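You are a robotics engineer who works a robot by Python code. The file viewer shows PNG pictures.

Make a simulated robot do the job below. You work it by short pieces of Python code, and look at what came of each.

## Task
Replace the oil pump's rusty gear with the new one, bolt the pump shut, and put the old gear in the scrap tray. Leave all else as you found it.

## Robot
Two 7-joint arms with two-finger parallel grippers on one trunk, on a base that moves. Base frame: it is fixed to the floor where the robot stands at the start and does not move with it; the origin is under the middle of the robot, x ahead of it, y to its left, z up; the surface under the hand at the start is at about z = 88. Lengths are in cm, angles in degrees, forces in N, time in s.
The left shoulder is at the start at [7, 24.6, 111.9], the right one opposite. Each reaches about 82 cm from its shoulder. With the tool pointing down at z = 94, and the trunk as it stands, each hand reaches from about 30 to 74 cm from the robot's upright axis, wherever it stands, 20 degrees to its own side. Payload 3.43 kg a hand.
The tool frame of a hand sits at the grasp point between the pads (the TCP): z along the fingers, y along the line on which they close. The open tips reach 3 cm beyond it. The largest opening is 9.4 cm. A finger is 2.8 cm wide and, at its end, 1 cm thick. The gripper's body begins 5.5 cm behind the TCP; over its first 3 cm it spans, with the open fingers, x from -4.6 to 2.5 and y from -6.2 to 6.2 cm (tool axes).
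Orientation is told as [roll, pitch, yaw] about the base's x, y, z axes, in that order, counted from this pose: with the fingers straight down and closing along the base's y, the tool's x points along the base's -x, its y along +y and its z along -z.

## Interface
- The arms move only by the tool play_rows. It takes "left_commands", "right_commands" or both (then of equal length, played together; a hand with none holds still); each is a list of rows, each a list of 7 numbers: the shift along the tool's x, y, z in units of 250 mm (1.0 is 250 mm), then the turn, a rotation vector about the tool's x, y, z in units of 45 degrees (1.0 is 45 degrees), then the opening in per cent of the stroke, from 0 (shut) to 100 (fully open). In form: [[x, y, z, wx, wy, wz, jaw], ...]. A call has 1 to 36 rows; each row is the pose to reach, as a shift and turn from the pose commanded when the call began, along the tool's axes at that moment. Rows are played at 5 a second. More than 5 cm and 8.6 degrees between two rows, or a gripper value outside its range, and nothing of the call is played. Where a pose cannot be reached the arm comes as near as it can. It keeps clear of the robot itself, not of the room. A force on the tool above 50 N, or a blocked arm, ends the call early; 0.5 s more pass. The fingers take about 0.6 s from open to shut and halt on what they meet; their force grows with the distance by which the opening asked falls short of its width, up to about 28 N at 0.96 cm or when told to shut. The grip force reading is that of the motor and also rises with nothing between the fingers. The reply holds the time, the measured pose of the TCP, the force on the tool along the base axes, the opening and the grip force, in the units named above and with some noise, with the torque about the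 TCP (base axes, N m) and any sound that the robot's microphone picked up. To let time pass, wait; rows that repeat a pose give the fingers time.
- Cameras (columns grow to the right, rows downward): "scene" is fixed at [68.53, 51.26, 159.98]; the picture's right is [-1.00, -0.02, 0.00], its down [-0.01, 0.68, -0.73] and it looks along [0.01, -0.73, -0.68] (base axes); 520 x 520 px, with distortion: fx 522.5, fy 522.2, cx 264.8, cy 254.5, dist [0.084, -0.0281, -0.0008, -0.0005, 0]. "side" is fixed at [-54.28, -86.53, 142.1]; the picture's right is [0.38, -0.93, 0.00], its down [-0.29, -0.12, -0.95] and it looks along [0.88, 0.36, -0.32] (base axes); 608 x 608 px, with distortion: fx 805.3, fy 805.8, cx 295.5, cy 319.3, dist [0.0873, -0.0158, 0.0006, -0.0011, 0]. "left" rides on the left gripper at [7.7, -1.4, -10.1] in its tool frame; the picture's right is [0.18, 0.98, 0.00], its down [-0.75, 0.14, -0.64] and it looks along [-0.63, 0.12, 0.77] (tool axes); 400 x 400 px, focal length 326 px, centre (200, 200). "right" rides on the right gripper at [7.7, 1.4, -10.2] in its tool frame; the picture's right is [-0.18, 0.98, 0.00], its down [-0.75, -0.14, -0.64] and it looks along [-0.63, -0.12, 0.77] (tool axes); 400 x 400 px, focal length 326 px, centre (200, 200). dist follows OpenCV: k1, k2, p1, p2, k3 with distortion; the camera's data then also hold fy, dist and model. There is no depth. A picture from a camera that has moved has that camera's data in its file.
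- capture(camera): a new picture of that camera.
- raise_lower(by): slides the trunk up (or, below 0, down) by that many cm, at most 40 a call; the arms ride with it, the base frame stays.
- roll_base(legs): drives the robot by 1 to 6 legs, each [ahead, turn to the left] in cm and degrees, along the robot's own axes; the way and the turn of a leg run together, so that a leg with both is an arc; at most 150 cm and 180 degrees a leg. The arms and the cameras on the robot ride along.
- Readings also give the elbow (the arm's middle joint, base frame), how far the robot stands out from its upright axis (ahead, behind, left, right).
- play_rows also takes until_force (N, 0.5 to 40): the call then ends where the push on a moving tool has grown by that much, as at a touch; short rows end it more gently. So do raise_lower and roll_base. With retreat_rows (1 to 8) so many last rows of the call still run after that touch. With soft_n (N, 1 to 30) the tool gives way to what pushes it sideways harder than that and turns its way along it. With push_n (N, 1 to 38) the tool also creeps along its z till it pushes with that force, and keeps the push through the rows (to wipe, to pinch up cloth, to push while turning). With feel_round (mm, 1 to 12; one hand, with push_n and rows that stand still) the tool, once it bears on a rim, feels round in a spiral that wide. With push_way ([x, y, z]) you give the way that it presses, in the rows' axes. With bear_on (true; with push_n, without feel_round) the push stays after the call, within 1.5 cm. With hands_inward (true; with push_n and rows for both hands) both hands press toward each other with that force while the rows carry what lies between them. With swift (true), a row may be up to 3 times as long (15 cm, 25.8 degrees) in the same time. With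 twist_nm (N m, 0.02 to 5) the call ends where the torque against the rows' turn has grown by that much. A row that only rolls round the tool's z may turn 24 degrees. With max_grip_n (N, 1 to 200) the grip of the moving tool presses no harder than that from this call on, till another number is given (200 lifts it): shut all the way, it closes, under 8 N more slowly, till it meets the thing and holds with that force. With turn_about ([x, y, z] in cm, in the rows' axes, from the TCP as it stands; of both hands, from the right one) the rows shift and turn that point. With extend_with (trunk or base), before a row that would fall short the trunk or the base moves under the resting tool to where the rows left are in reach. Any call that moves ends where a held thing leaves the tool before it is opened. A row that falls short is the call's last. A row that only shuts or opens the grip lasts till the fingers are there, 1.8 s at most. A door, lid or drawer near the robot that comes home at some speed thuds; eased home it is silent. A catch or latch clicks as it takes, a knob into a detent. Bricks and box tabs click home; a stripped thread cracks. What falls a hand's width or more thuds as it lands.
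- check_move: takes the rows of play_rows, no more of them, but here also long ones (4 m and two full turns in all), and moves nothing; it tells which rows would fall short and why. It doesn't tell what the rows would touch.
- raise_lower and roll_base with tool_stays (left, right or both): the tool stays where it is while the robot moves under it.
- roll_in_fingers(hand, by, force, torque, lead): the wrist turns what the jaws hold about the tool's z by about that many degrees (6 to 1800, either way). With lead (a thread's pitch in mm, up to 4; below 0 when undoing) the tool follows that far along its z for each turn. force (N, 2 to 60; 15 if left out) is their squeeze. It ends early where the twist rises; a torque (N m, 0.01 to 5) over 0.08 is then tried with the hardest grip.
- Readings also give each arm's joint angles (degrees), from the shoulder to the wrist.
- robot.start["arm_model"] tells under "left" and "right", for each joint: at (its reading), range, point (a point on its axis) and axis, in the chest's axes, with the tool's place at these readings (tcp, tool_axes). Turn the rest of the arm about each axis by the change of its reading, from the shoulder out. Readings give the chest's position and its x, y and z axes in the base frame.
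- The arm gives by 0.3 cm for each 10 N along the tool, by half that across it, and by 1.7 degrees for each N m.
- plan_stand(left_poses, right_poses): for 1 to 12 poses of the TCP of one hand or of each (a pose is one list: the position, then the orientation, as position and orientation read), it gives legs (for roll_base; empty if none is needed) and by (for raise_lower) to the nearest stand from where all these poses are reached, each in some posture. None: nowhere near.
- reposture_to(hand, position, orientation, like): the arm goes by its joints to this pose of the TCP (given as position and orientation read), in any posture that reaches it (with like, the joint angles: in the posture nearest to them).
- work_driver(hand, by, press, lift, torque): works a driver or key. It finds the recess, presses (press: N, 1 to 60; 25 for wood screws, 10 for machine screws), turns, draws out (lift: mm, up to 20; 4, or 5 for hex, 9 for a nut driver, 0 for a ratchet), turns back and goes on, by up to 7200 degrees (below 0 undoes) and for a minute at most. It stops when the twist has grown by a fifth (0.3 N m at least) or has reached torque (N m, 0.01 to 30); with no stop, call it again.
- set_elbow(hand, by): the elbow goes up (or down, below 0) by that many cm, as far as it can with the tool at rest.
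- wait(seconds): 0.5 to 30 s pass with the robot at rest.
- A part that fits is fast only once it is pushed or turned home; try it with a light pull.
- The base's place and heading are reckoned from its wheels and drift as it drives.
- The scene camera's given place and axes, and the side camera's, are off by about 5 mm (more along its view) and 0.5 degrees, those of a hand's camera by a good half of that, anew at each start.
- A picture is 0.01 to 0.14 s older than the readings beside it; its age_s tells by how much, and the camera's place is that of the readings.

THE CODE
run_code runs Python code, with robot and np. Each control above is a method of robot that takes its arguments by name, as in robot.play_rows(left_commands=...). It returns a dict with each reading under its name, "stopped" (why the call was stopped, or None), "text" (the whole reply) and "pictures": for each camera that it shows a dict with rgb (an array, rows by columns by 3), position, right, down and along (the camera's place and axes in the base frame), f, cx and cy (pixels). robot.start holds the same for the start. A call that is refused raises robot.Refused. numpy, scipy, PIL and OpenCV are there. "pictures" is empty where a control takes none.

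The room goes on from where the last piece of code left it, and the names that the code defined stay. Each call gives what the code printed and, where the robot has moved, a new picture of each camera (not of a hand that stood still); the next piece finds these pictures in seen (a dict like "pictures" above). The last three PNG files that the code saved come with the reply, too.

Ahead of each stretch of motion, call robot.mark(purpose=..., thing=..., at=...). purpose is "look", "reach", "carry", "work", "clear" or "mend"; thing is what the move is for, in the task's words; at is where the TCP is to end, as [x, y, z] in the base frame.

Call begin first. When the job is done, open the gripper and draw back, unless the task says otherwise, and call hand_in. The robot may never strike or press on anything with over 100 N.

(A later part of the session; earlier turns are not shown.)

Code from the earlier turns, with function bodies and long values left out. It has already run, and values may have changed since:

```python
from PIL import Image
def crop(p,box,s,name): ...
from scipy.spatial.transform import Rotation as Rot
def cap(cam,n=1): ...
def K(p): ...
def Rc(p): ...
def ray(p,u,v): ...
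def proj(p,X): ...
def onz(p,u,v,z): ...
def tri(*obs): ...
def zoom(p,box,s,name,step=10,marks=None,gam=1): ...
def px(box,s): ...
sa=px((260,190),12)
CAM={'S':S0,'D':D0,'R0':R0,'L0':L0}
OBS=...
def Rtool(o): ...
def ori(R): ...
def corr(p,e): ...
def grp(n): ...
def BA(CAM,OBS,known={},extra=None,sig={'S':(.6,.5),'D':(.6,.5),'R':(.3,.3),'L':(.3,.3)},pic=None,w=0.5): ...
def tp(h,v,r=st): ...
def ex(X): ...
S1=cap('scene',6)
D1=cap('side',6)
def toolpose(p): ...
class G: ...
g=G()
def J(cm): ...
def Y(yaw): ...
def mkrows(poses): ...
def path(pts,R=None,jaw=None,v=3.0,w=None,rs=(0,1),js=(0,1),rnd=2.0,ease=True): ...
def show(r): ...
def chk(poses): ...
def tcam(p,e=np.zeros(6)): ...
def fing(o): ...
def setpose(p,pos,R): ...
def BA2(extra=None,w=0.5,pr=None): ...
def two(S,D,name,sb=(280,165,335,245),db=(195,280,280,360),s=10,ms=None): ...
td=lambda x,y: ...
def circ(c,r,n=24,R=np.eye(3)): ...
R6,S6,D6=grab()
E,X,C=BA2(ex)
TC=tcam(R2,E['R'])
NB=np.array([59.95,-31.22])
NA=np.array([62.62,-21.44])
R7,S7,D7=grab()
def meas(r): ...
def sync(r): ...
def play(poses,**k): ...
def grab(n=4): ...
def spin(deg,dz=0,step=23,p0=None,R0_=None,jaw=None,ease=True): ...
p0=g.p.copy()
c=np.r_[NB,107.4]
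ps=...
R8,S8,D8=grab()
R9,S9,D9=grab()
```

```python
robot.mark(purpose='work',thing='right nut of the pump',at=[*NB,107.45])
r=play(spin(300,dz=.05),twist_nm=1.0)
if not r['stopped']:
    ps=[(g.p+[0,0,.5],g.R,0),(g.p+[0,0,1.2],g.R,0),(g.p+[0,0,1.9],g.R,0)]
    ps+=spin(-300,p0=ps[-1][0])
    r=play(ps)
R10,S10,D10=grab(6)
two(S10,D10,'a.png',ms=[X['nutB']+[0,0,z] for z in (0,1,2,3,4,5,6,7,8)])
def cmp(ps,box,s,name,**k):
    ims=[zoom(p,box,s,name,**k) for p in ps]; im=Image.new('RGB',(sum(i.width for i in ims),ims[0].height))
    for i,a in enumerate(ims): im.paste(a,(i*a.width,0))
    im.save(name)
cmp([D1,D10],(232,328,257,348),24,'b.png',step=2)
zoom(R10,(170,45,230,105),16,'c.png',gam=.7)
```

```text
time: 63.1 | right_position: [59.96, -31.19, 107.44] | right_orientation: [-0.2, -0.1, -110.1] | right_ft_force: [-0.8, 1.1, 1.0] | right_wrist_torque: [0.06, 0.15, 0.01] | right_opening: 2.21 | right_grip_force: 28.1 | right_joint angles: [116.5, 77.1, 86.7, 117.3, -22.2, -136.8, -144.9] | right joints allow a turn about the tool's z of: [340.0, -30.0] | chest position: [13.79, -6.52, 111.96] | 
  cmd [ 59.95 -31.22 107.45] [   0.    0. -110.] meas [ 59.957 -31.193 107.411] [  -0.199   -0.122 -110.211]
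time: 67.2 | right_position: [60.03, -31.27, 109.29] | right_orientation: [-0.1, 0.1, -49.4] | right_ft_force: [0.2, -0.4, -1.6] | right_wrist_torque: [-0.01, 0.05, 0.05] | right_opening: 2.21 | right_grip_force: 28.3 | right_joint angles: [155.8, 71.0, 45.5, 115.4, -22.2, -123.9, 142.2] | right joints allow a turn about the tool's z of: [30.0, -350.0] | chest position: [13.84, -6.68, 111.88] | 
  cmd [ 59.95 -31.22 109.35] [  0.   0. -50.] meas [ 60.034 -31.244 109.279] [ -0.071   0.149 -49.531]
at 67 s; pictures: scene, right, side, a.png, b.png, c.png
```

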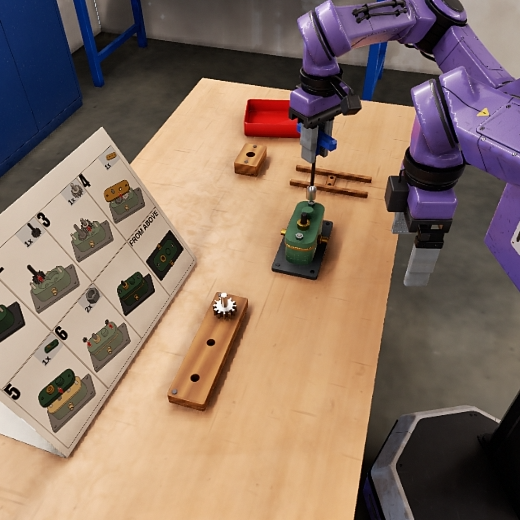

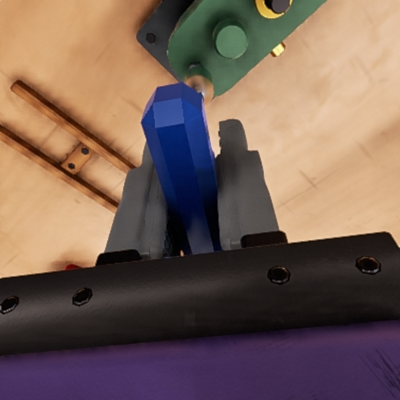

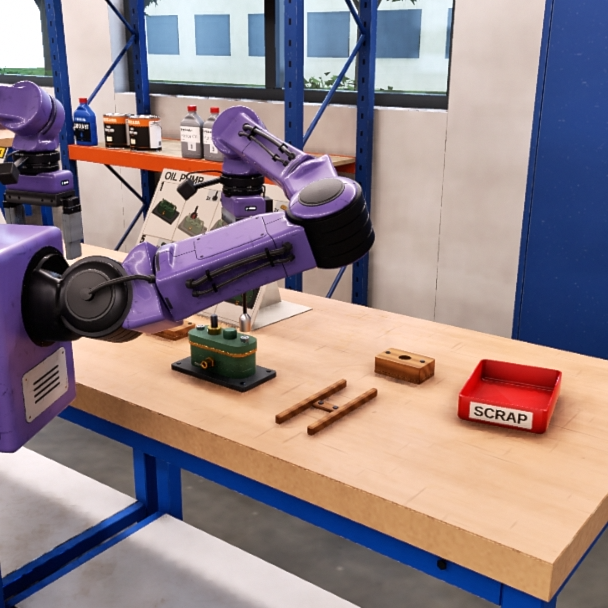

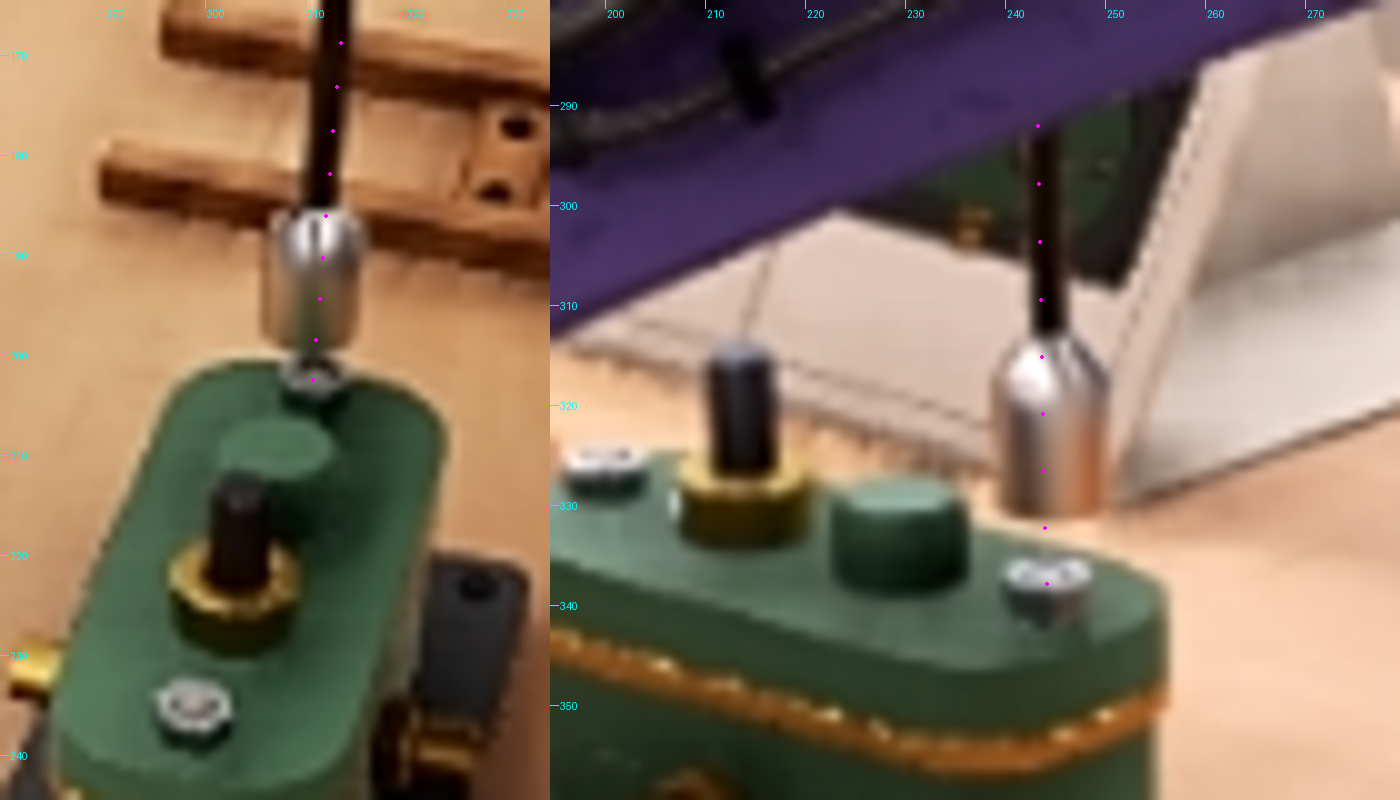

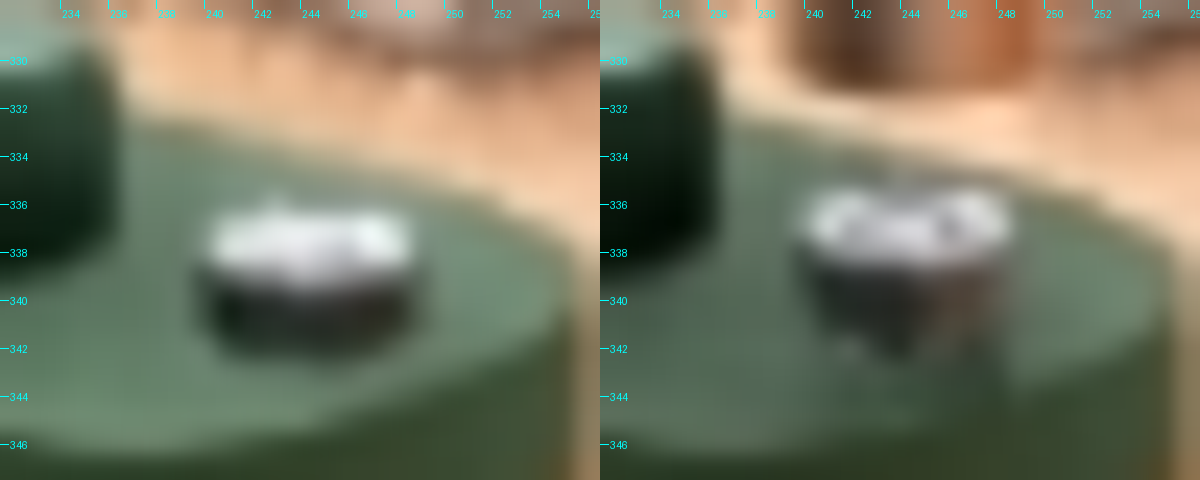

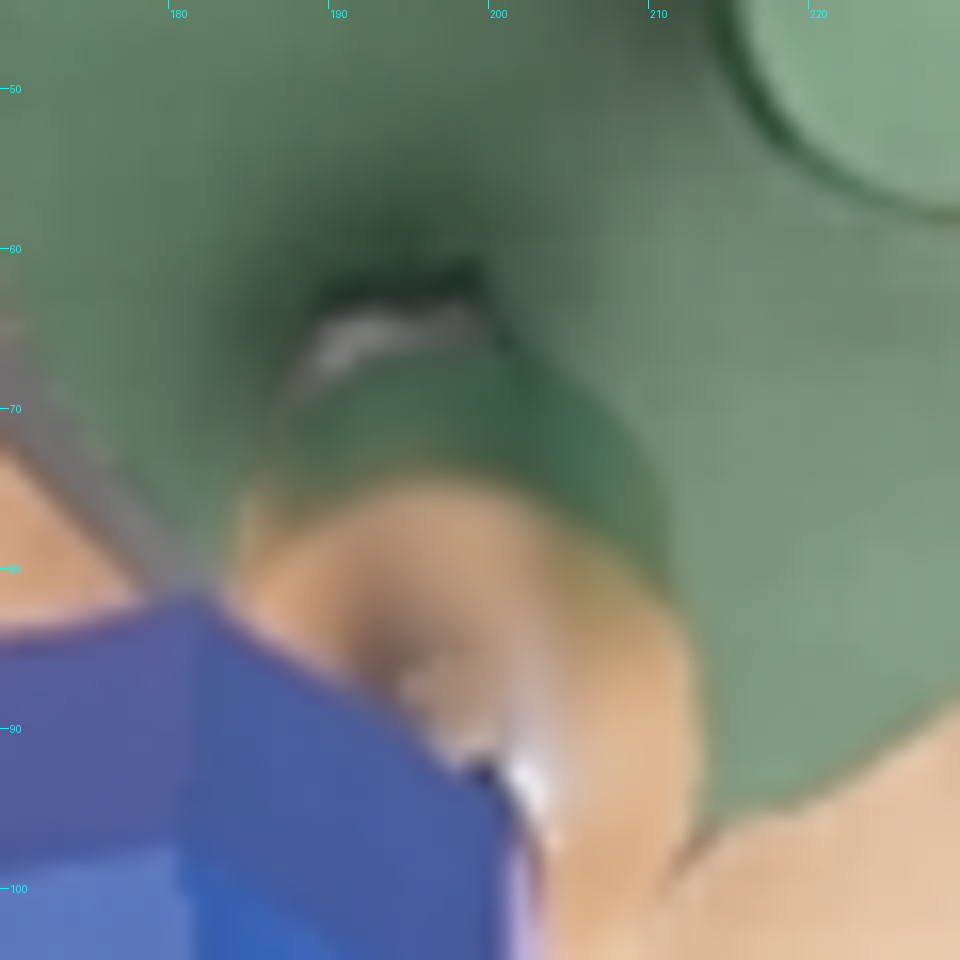

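```python
g.p=g.p+[.07,-.05,-.03]
robot.mark(purpose='work',thing='right nut of the pump',at=[*NB,107.55])
r=play([(np.r_[NB,z],Y(-51),0) for z in (108.8,108.3,107.9,107.5)],until_force=7)
assert not r['stopped']
r=play(spin(307,dz=.08),twist_nm=1.0)
assert not r['stopped']
zoom(S1,(292,228,306,242),50,'c.png',step=2,marks=proj(C['S'],circ(X['nutA'],.75,6,Rot.from_euler('z',46.5,degrees=True).as_matrix())))
robot.mark(purpose='reach',thing='left nut of the pump',at=[*NA,110])
ps=[(g.p+[0,0,z],g.R,0) for z in (.5,1.4,2.6,3.9)]
ps+=spin(-270,p0=ps[-1][0])
r=play(ps)
r=play(path([np.r_[NA,111.5],np.r_[NA,110.2]],Y(-44),v=2.5,rnd=1))
R11,S11,D11=grab(6)
two(S11,D11,'a.png',sb=(275,185,325,265),db=(175,270,260,350),ms=[X['nutA']+[0,0,z] for z in (0,1,2,3,4,5,6,7,8)])
zoom(R11,(170,45,230,105),16,'b.png',gam=.7)
```

```text
time: 68.7 | right_position: [59.91, -31.08, 108.15] | right_orientation: [0.1, 0.0, -50.6] | right_ft_force: [0.4, 0.1, -0.2] | right_wrist_torque: [-0.05, -0.02, 0.0] | right_opening: 2.21 | right_grip_force: 28.0 | right_joint angles: [155.4, 71.8, 44.5, 116.8, -24.5, -121.9, 142.7] | right joints allow a turn about the tool's z of: [30.0, -330.0] | chest position: [13.82, -6.66, 111.87] | stopped in row 4 (right hand): the force on the tool changed by as much as was asked; the commanded pose now lies on the row's line, as far along as the tool got | 
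sync [ 59.899 -31.113 108.241] [ -0.012   0.203 -50.714]
  cmd [ 59.899 -31.113 108.241] [ -0.012   0.203 -50.714] meas [ 59.905 -31.111 108.235] [ -0.039   0.115 -50.714]
Traceback (most recent call last):
  File "code25", line 5, in <module>
    assert not r['stopped']
           ^^^^^^^^^^^^^^^^
AssertionError
at 69 s; pictures: scene, right, side
```

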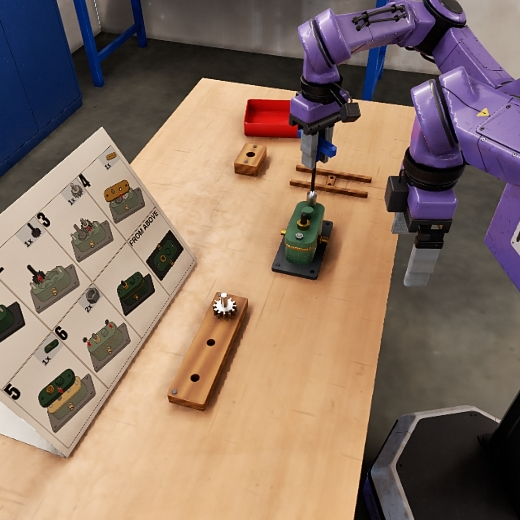

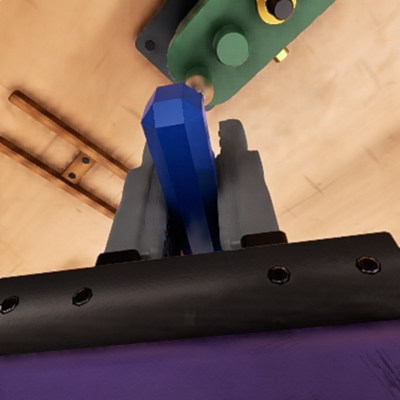

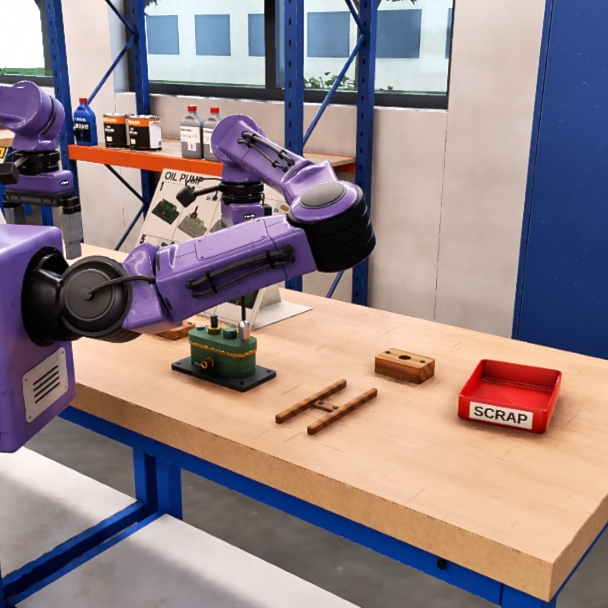

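```python
from scipy.ndimage import map_coordinates, gaussian_filter
from scipy.optimize import minimize
def samp(im,uv): return np.stack([map_coordinates(im[...,k],[uv[:,1],uv[:,0]],order=1,mode='nearest') for k in range(3)],1)
def fitc(p,c,r,rng=.3,fr=True,ang=(0,360),d=.05):
    im=gaussian_filter(p['rgb'].astype(float),(.5,.5,0)); a=np.radians(np.linspace(*ang,72,endpoint=False)); U=np.c_[np.cos(a),np.sin(a),0*a]; c=np.array(c,float)
    def f(x):
        cc=c+[x[0],x[1],0]; rr=r+(x[2] if fr else 0)
        return -np.sqrt(np.linalg.norm(samp(im,proj(p,cc+U*(rr+d)))-samp(im,proj(p,cc+U*(rr-d))),axis=1)+1).mean()
    gr=np.arange(-rng,rng+.01,.05); b=min(((f([x,y,0]),x,y) for x in gr for y in gr))
    x0=np.array([b[1],b[2],0]); s=minimize(f,x0,method='Nelder-Mead',options=dict(initial_simplex=np.vstack([x0,x0+.03*np.eye(3)]),xatol=.002))
    return c+[s.x[0],s.x[1],0],r+(s.x[2] if fr else 0),-s.fun
def HC(p): return corr(p,E['R'])
R11,S11,D11=grab(6)
for n,p in (('R6',R6),('R8',R8),('R9',R9),('R10',R10),('R11',R11)):
    c,rr,s=fitc(HC(p),X['boss'],1.03); q=p['tp']+X['boss']-c; print(n,c,round(rr,3),round(s,1),'tcp',q,'tip',q+p['tR'][:,2]*12.6)
zoom(R11,(135,0,305,130),7,'a.png',marks=proj(HC(R11),circ(c,rr)+[X['p_nearB']]))
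two(S11,D11,'b.png',ms=[X['nutB']+[0,0,z] for z in (0,1,2,3,4,5,6,7,8)])
```

```text
R6 [ 60.686 -28.056  96.067] 1.041 6.7 tcp [ 60.121 -31.845 107.34 ] tip [ 59.599 -31.527  94.755]
R8 [ 60.762 -28.015  96.067] 1.048 7.9 tcp [ 59.83  -31.045 108.251] tip [ 59.821 -31.039  95.651]
R9 [ 60.859 -28.193  96.067] 1.046 7.7 tcp [ 59.856 -31.089 107.406] tip [ 59.856 -31.087  94.806]
R10 [ 60.716 -28.128  96.067] 1.007 7.6 tcp [ 60.145 -31.138 109.279] tip [ 60.111 -31.123  96.679]
R11 [ 60.775 -28.172  96.067] 1.014 7.5 tcp [ 59.957 -30.961 108.235] tip [ 59.934 -30.946  95.635]
at 69 s; pictures: a.png, b.png
```

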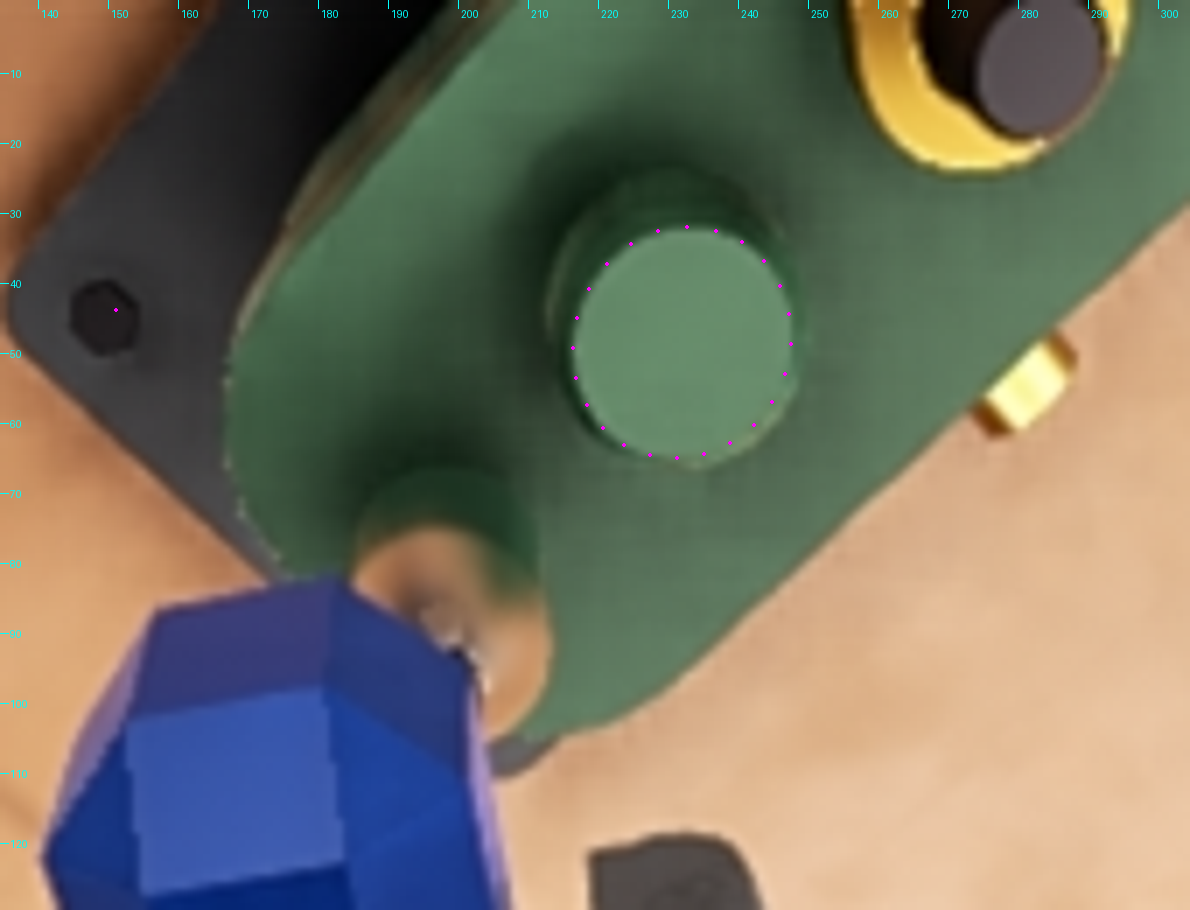

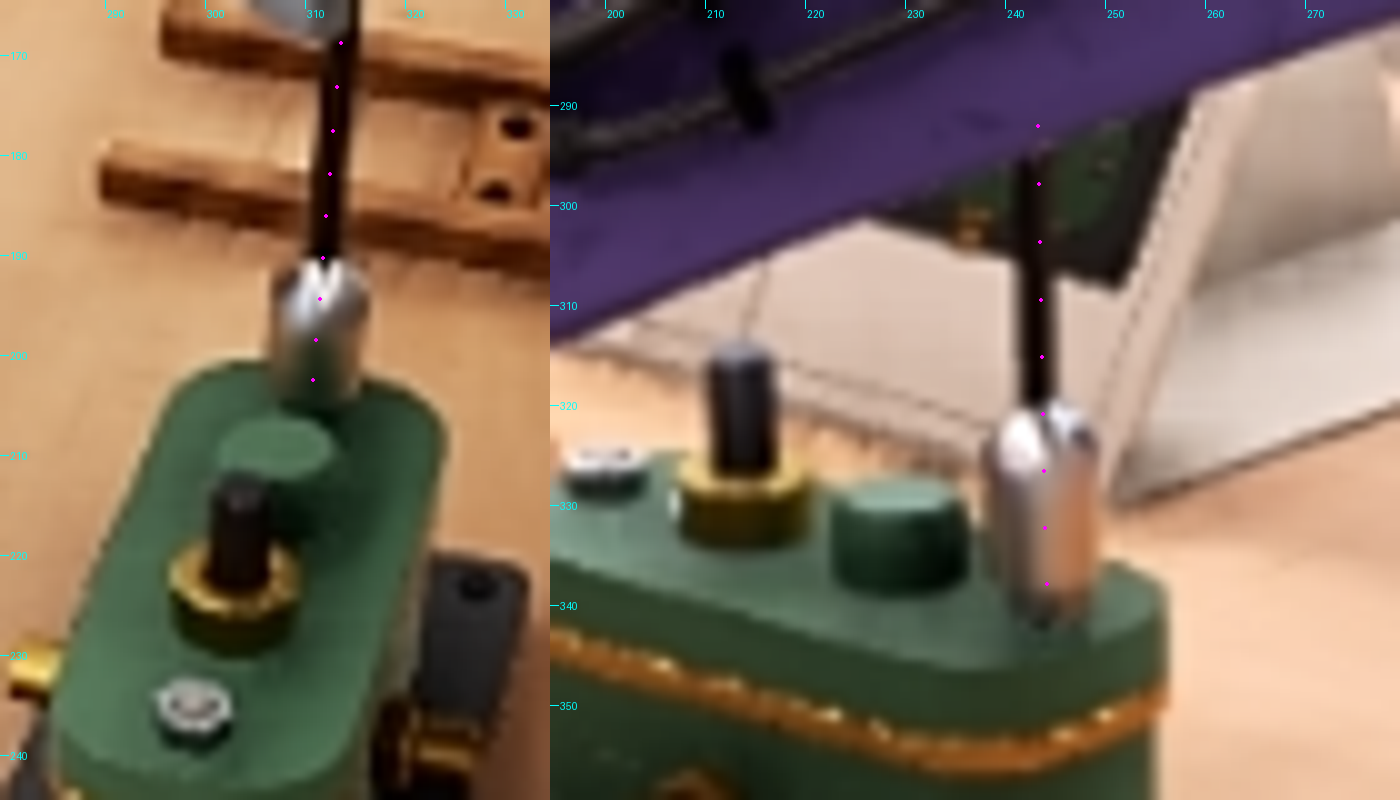

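```python
g.p=np.array([NB[0]+.01,NB[1]+.13,108.2]); g.R=Rtool([0,.05,-50.8])
robot.mark(purpose='work',thing='right nut of the pump',at=[*NB,107.55])
r=play([(np.r_[NB,z],Y(-51),0) for z in (108.2,108.0,107.75,107.5)],until_force=7)
assert not r['stopped']
r=play(spin(307,dz=.08),twist_nm=1.0)
assert not r['stopped']
zoom(S1,(292,228,306,242),50,'c.png',step=2,marks=proj(C['S'],circ(X['nutA'],.75,6,Rot.from_euler('z',46.5,degrees=True).as_matrix())))
robot.mark(purpose='reach',thing='left nut of the pump',at=[*NA,110])
ps=[(g.p+[0,0,z],g.R,0) for z in (.5,1.4,2.6,3.9)]
ps+=spin(-270,p0=ps[-1][0])
r=play(ps)
r=play(path([np.r_[NA,111.5],np.r_[NA,110.2]],Y(-44),v=2.5,rnd=1))
R12,S12,D12=grab(6)
two(S12,D12,'a.png',sb=(275,185,325,265),db=(175,270,260,350),ms=[X['nutA']+[0,0,z] for z in (0,1,2,3,4,5,6,7,8)])
zoom(R12,(170,45,230,105),16,'b.png',gam=.7)
```

```text
time: 70.0 | right_position: [59.9, -31.23, 107.39] | right_orientation: [0.1, 0.2, -51.1] | right_ft_force: [-0.8, 1.5, -1.6] | right_wrist_torque: [0.11, 0.02, -0.04] | right_opening: 2.21 | right_grip_force: 27.7 | right_joint angles: [155.3, 72.8, 44.0, 117.6, -25.8, -121.4, 142.8] | right joints allow a turn about the tool's z of: [30.0, -330.0] | chest position: [13.83, -6.65, 111.88] | 
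  cmd [ 59.95 -31.22 107.5 ] [  0.   0. -51.] meas [ 59.885 -31.216 107.455] [  0.057   0.207 -51.19 ]
time: 73.5 | right_position: [59.73, -31.41, 107.6] | right_orientation: [0.1, 0.7, -103.8] | right_ft_force: [1.4, 2.8, -3.2] | right_wrist_torque: [0.3, -0.1, -0.02] | right_opening: 2.21 | right_grip_force: 28.3 | right_joint angles: [118.1, 78.1, 85.3, 117.9, -23.0, -135.5, -152.5] | right joints allow a turn about the tool's z of: [340.0, -20.0] | chest position: [13.85, -6.63, 111.86] | 
  cmd [ 59.95 -31.22 107.58] [   0.    0. -104.] meas [ 59.799 -31.341 107.507] [   0.153    0.739 -103.931]
time: 77.4 | right_position: [59.91, -31.44, 111.49] | right_orientation: [-0.1, -0.1, -13.7] | right_ft_force: [0.2, -0.6, -1.1] | right_wrist_torque: [-0.02, -0.02, -0.03] | right_opening: 2.21 | right_grip_force: 27.9 | right_joint angles: [155.0, 70.4, 49.5, 113.6, -17.7, -129.1, 109.9] | right joints allow a turn about the tool's z of: [70.0, -310.0] | chest position: [13.83, -6.66, 111.86] | 
  cmd [ 59.95 -31.22 111.48] [  0.   0. -14.] meas [ 59.938 -31.373 111.475] [ -0.195  -0.105 -13.866]
time: 79.3 | right_position: [62.38, -21.61, 110.11] | right_orientation: [0.0, 0.0, -44.1] | right_ft_force: [-0.5, 0.2, -1.1] | right_wrist_torque: [0.0, 0.0, -0.03] | right_opening: 2.21 | right_grip_force: 27.4 | right_joint angles: [148.6, 50.4, 49.2, 108.2, -21.2, -107.8, 133.9] | right joints allow a turn about the tool's z of: [70.0, -350.0] | chest position: [13.84, -6.65, 111.88] | 
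  cmd [ 62.62 -21.44 110.2 ] [  0.   0. -44.] meas [ 62.436 -21.546 110.091] [ -0.019  -0.106 -44.184]
at 79 s; pictures: scene, right, side, c.png, a.png, b.png
```

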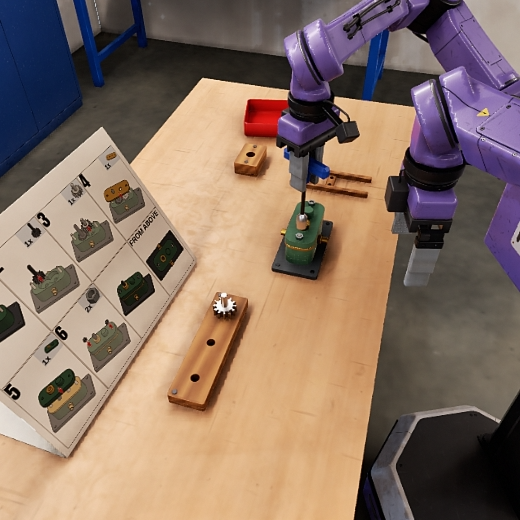

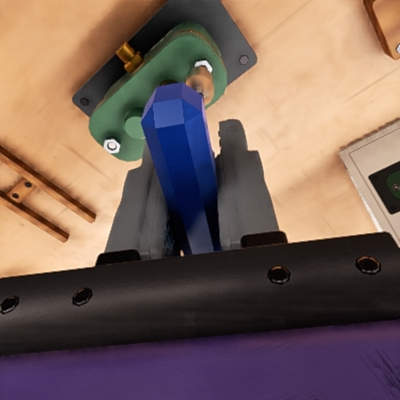

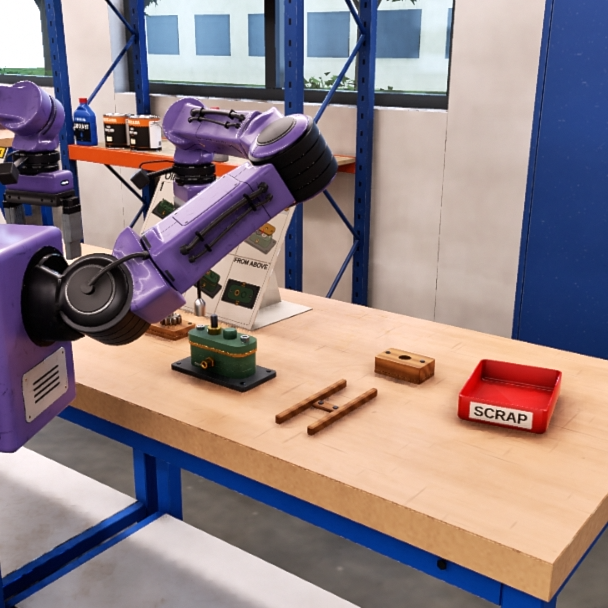

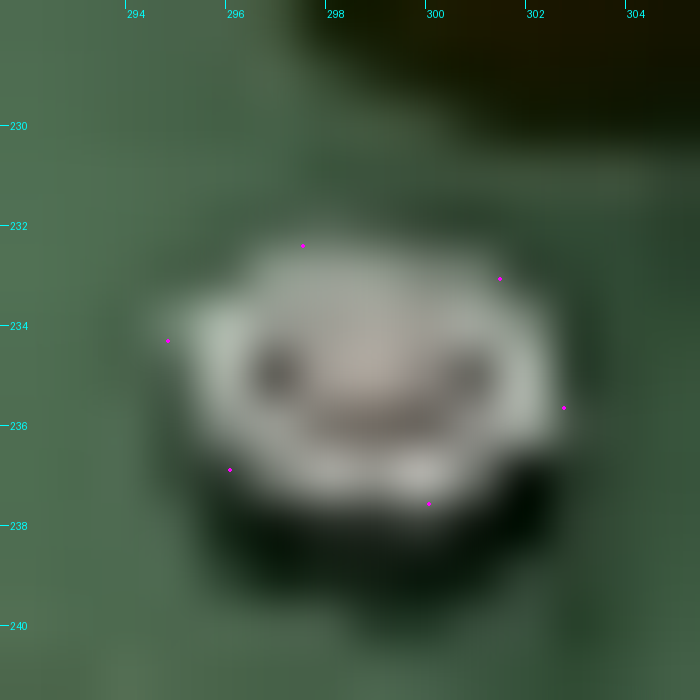

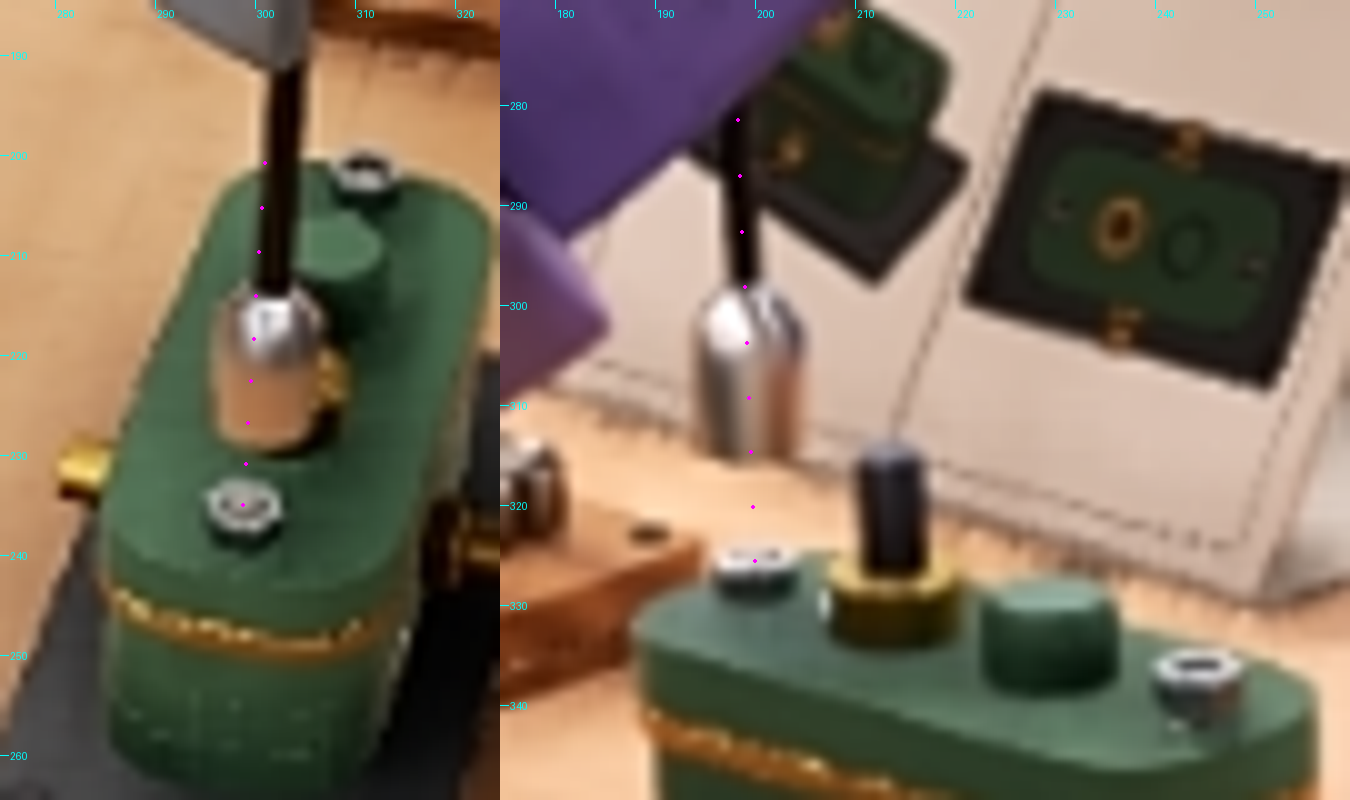

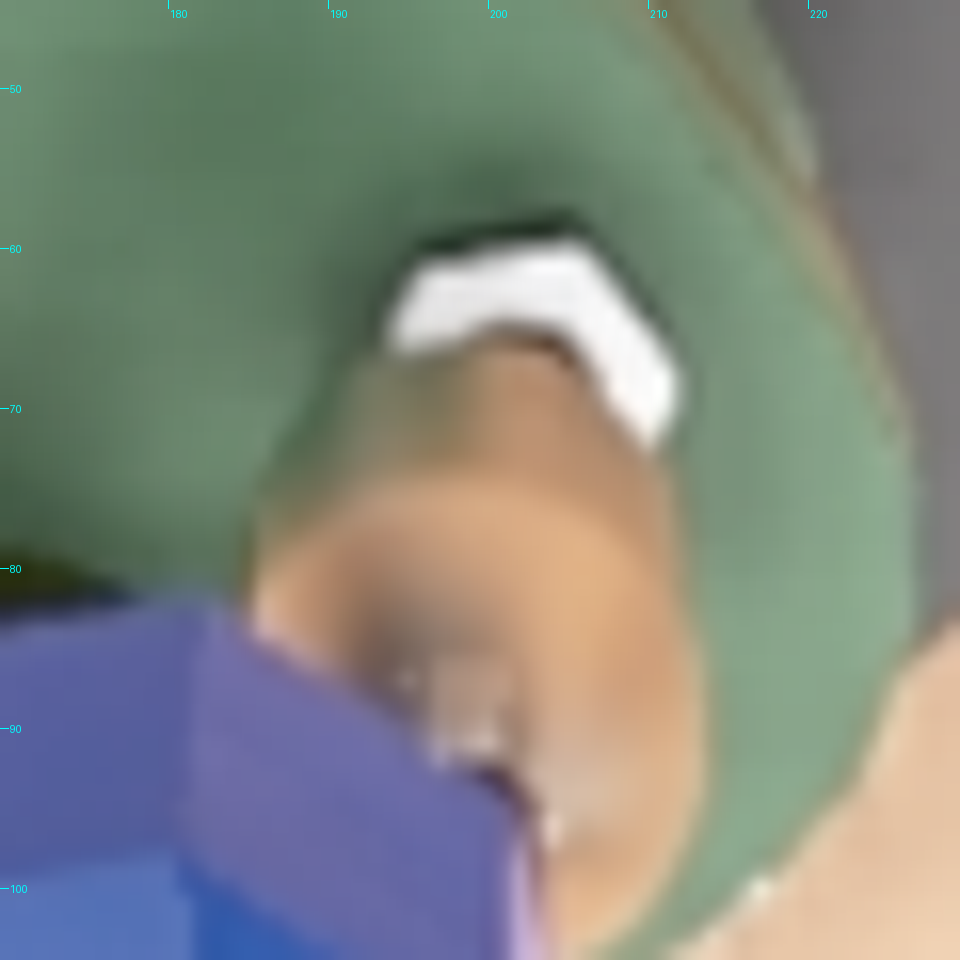

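```python
def fith(p,c,ph,rng=.3,r=.77,edges=range(6),dph=12):
    im=gaussian_filter(p['rgb'].astype(float),(.5,.5,0)); c=np.array(c,float); t=np.linspace(-.45,.45,9)
    def pts(x,d):
        o=[]
        for k in edges:
            a=np.radians(ph+x[2]*60+30+60*k); n=np.array([np.cos(a),np.sin(a),0]); tt=np.array([-n[1],n[0],0])
            o.append(c+[x[0],x[1],0]+n*((r+x[3])*.866+d)+np.outer(t*r,tt))
        return np.vstack(o)
    def f(x): return -np.sqrt(np.linalg.norm(samp(im,proj(p,pts(x,.04)))-samp(im,proj(p,pts(x,-.04))),axis=1)+1).mean()
    gr=np.arange(-rng,rng+.01,.05); b=min(((f([x,y,a/60,0]),x,y,a/60) for x in gr for y in gr for a in np.arange(-dph,dph+1,6)))
    x0=np.array([*b[1:],0]); s=minimize(f,x0,method='Nelder-Mead',options=dict(initial_simplex=np.vstack([x0,x0+.03*np.eye(4)]),xatol=.002))
    return c+[s.x[0],s.x[1],0],ph+s.x[2]*60,r+s.x[3],pts(s.x,0)
h=HC(R12); a=onz(h,202.0,69.6,95.22); tipn=R12['tp']+R12['tR']@[0,0,12.6]; print(a,tipn,a-tipn)
c,ph,rr,pp=fith(h,np.r_[NB,95.5],46,rng=.4); print(c,ph,rr)
zoom(R12,(60,30,270,170),6,'a.png',marks=proj(h,list(pp)+[X['p_nearA'],X['p_nearB']]))
```

```text
[ 62.727 -21.471  95.22 ] [ 62.45  -21.566  97.491] [ 0.278  0.095 -2.271]
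[ 60.032 -31.345  95.5  ] 44.52590433476281 0.7776865930846955
at 79 s; pictures: a.png
```

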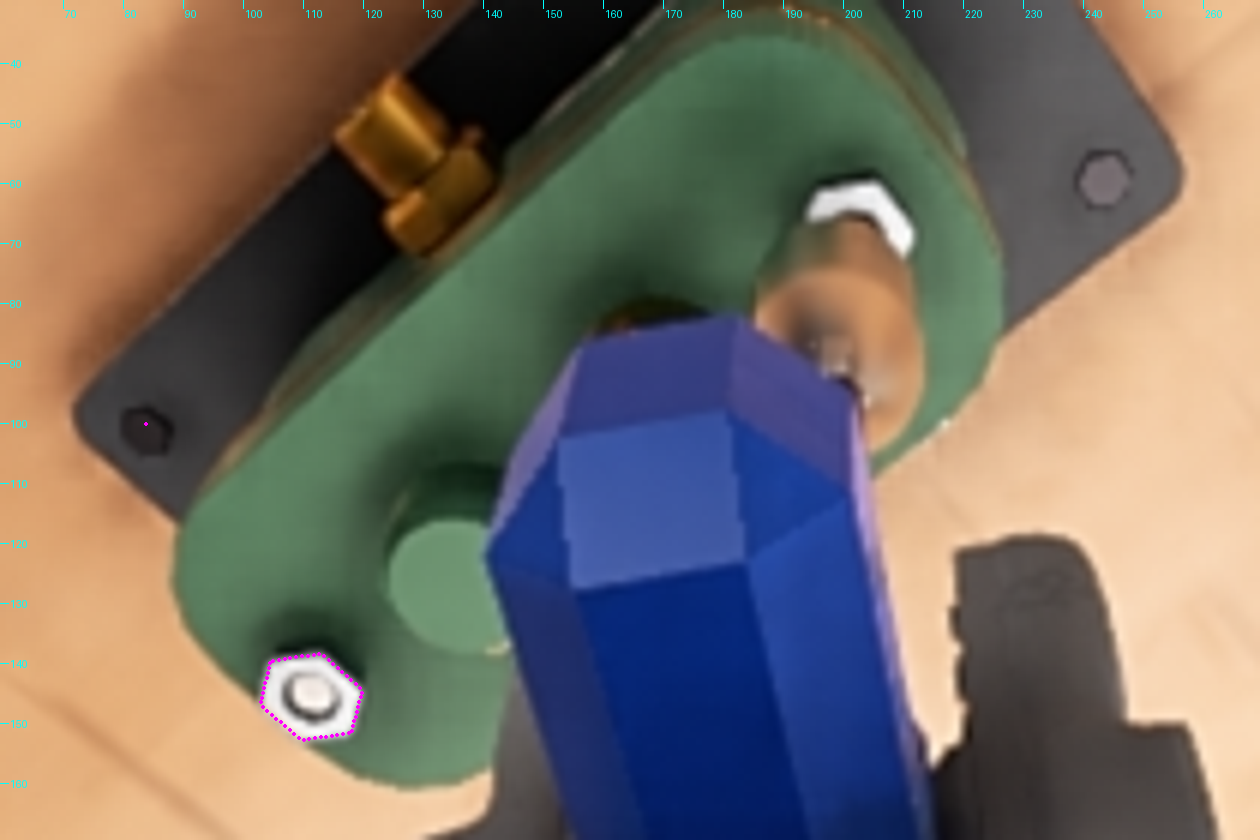

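```python
r12=px((60,30),6); CAM['R12']=R12; OBS['p_nearB']['R12']=r12(148,431); OBS['nutA']['R12']=(202.0,69.6); OBS['p_farA']={'S':sa(211,900),'R12':r12(1104,179)}
g.p=np.array([NA[0]-.26,NA[1]-.1,110.13])
robot.mark(purpose='work',thing='left nut of the pump',at=[*NA,107.3])
r=play([(np.r_[NA,z],Y(-43.7),0) for z in (109.6,109,108.5,108.1,107.7,107.33)],until_force=7)
R13,S13,D13=grab(4)
def twoA(S,D,n='a.png'): two(S,D,n,sb=(275,185,325,265),db=(175,270,260,350),ms=[X['nutA']+[0,0,z] for z in (0,1,2,3,4,5,6,7,8)])
twoA(S13,D13)
```

```text
time: 81.4 | right_position: [62.79, -21.49, 107.85] | right_orientation: [0.0, -0.2, -43.7] | right_ft_force: [-0.3, -0.5, -0.4] | right_wrist_torque: [0.02, -0.07, -0.02] | right_opening: 2.21 | right_grip_force: 27.9 | right_joint angles: [146.5, 50.7, 48.3, 109.1, -24.9, -104.3, 131.8] | right joints allow a turn about the tool's z of: [80.0, -350.0] | chest position: [13.79, -6.66, 111.87] | stopped in row 6 (right hand): the force on the tool changed by as much as was asked; the commanded pose now lies on the row's line, as far along as the tool got | 
sync [ 62.85  -21.45  107.957] [ -0.109  -0.054 -43.736]
  cmd [ 62.85  -21.45  107.957] [ -0.109  -0.054 -43.736] meas [ 62.845 -21.458 107.945] [ -0.003  -0.116 -43.771]
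at 81 s; pictures: scene, right, side, a.png
```

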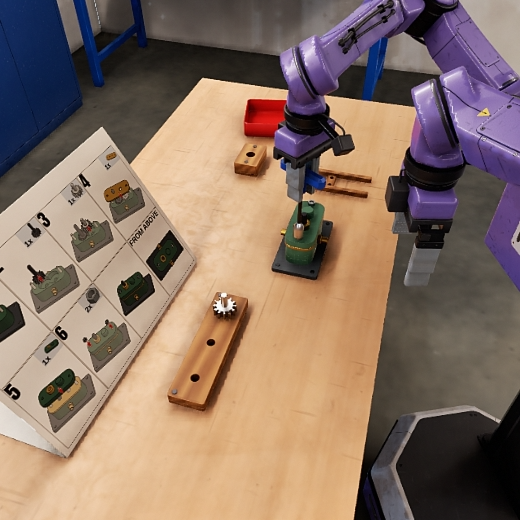

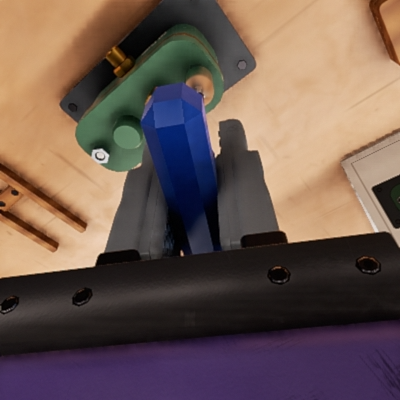

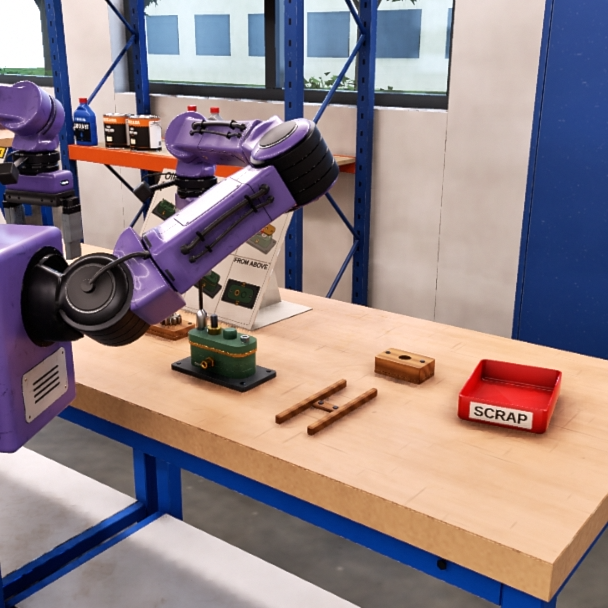

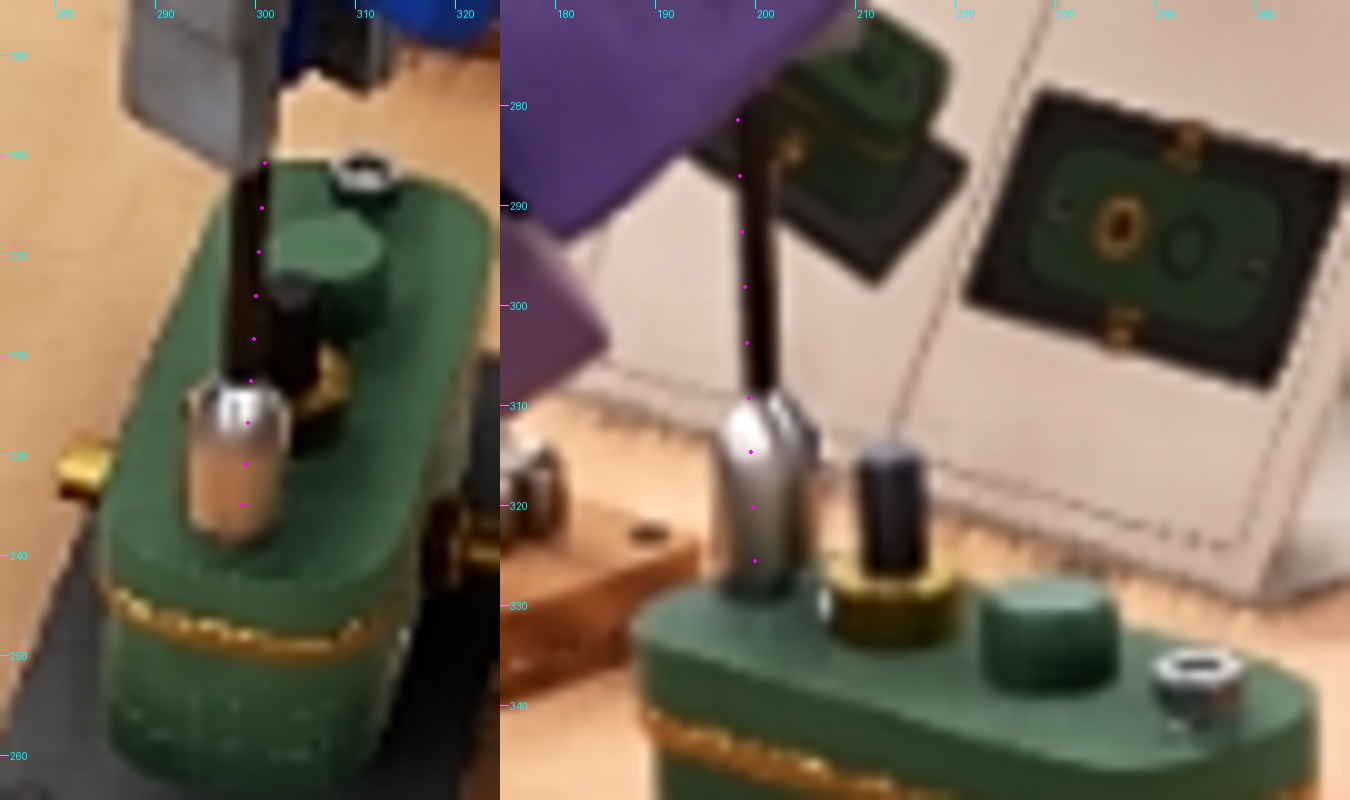

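```python
def blob(p,uv,rad=8):
    im=p['rgb'].astype(float); u,v=uv
    for it in range(4):
        yy,xx=np.mgrid[0:im.shape[0],0:im.shape[1]]; d=np.hypot(xx-u,yy-v); bg=np.median(im[(d>rad-1)&(d<rad+1)],axis=0)
        w=np.linalg.norm(im-bg,axis=2)*(d<rad); t=np.percentile(w[d<rad],85); w=np.clip(w/t*2-.6,0,1)
        u,v=(w*xx).sum()/w.sum(),(w*yy).sum()/w.sum()
    return u,v
Rn,Sn,Dn=grab(4); print(toolpose(cap('right'))[0], np.abs(Rn['rgb'].astype(float)-R13['rgb']).mean())
for p in (R12,R13,Rn):
    h=HC(p); print(p['tp'],fitc(h,X['p_nearB'],.4)[0],fitc(h,[66.5,-20.1,88.85],.42)[0],fith(h,np.r_[NB,95.5],45)[0],p['tp']+p['tR']@[0,0,12.6])
twoA(Sn,Dn)
```

```text
[ 62.901 -21.426 108.04 ] 2.2005083333333335
[ 62.436 -21.546 110.091] [ 56.142 -32.641  88.853] [ 66.557 -20.082  88.85 ] [ 60.034 -31.345  95.5  ] [ 62.45  -21.566  97.491]
[ 62.845 -21.458 107.945] [ 56.048 -32.565  88.853] [ 66.572 -20.015  88.85 ] [ 59.952 -31.287  95.5  ] [ 62.863 -21.476  95.345]
[ 62.845 -21.458 107.945] [ 56.049 -32.565  88.853] [ 66.572 -20.016  88.85 ] [ 59.952 -31.286  95.5  ] [ 62.863 -21.476  95.345]
at 81 s; pictures: a.png
```

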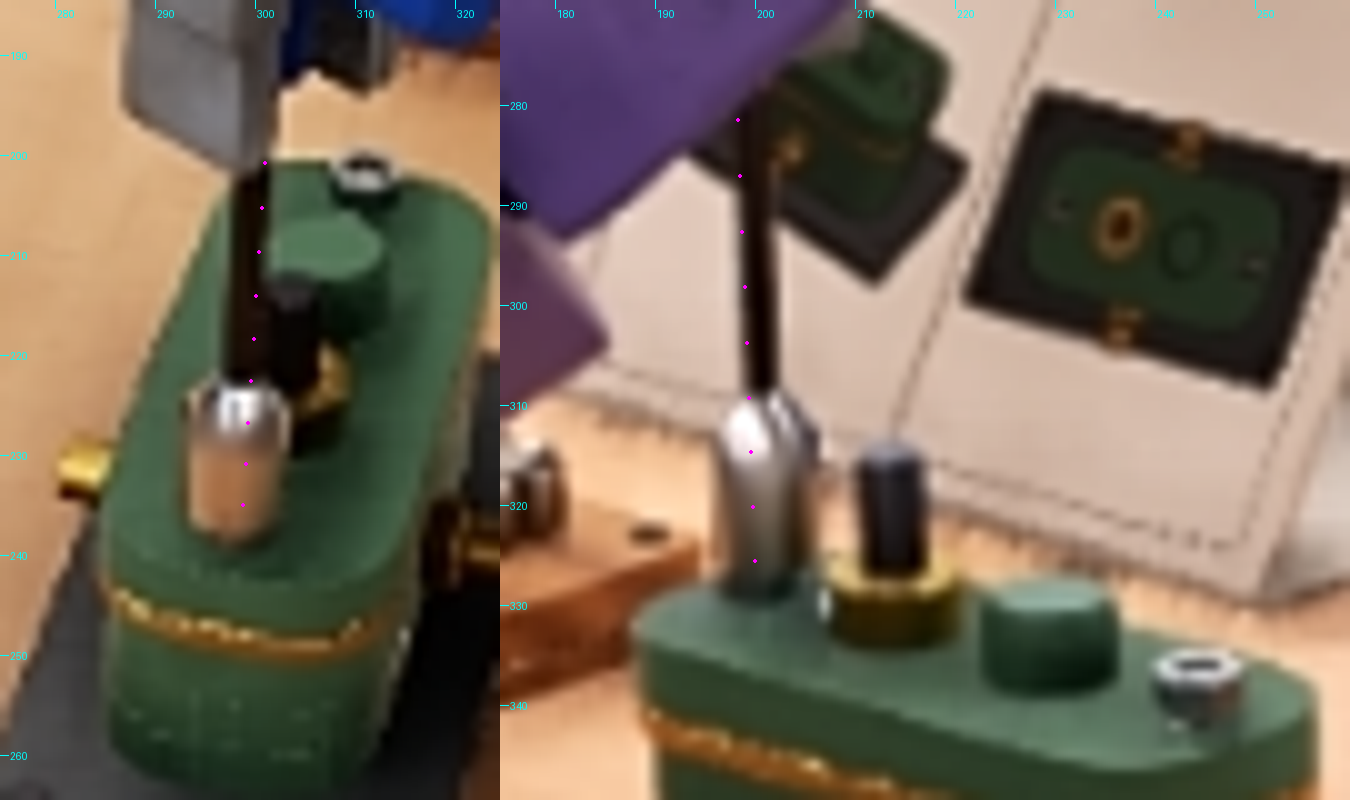

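```python
def play(poses,**k):
    r=robot.play_rows(right_commands=mkrows(poses),**k); g.last=r; show(r)
    g.m=meas(r)
    if r['stopped'] and "row's line" in r['stopped'] and 'until_force' in k:
        P_=[(g.p,g.R,g.jaw)]+list(poses); best=None
        for a,b in zip(P_,P_[1:]):
            d=b[0]-a[0]; t=np.clip((g.m[0]-a[0])@d/(d@d+1e-9),0,1); q=a[0]+t*d; e=np.linalg.norm(q-g.m[0])
            if best is None or e<best[0]: best=(e,q,b[1],b[2])
        _,g.p,g.R,g.jaw=best
    elif r['stopped'] or 'push_n' in k or 'soft_n' in k: sync(r); g.jaw=poses[-1][2]
    else: g.p,g.R,g.jaw=poses[-1]
    print('  cmd',g.p,ori(g.R),'meas',g.m[0],ori(g.m[1]))
    return r
g.p=np.array([NA[0]+.18,NA[1]-.08,107.92]); g.R=Y(-43.7)
robot.mark(purpose='work',thing='left nut of the pump',at=[*NA,107.3])
r=play([(np.r_[NA,z],Y(-43.7),0) for z in (107.95,107.8,107.55,107.33)],until_force=7)
assert not r['stopped']
r=play(spin(16,step=4,ease=False))
R14,S14,D14=grab(4); twoA(S14,D14)
```

```text
time: 82.8 | right_position: [62.62, -21.53, 107.93] | right_orientation: [-0.1, -0.2, -43.7] | right_ft_force: [1.0, -0.3, 0.6] | right_wrist_torque: [0.02, -0.08, 0.0] | right_opening: 2.21 | right_grip_force: 27.8 | right_joint angles: [146.9, 50.4, 48.0, 109.3, -24.6, -104.0, 131.8] | right joints allow a turn about the tool's z of: [80.0, -350.0] | chest position: [13.83, -6.66, 111.87] | stopped in row 4 (right hand): the force on the tool changed by as much as was asked; the commanded pose now lies on the row's line, as far along as the tool got | 
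  cmd [ 62.62  -21.44  107.879] [  0.    0.  -43.7] meas [ 62.669 -21.437 107.879] [ -0.064  -0.104 -43.736]
Traceback (most recent call last):
  File "code31", line 18, in <module>
    assert not r['stopped']
           ^^^^^^^^^^^^^^^^
AssertionError
at 83 s; pictures: scene, side
```

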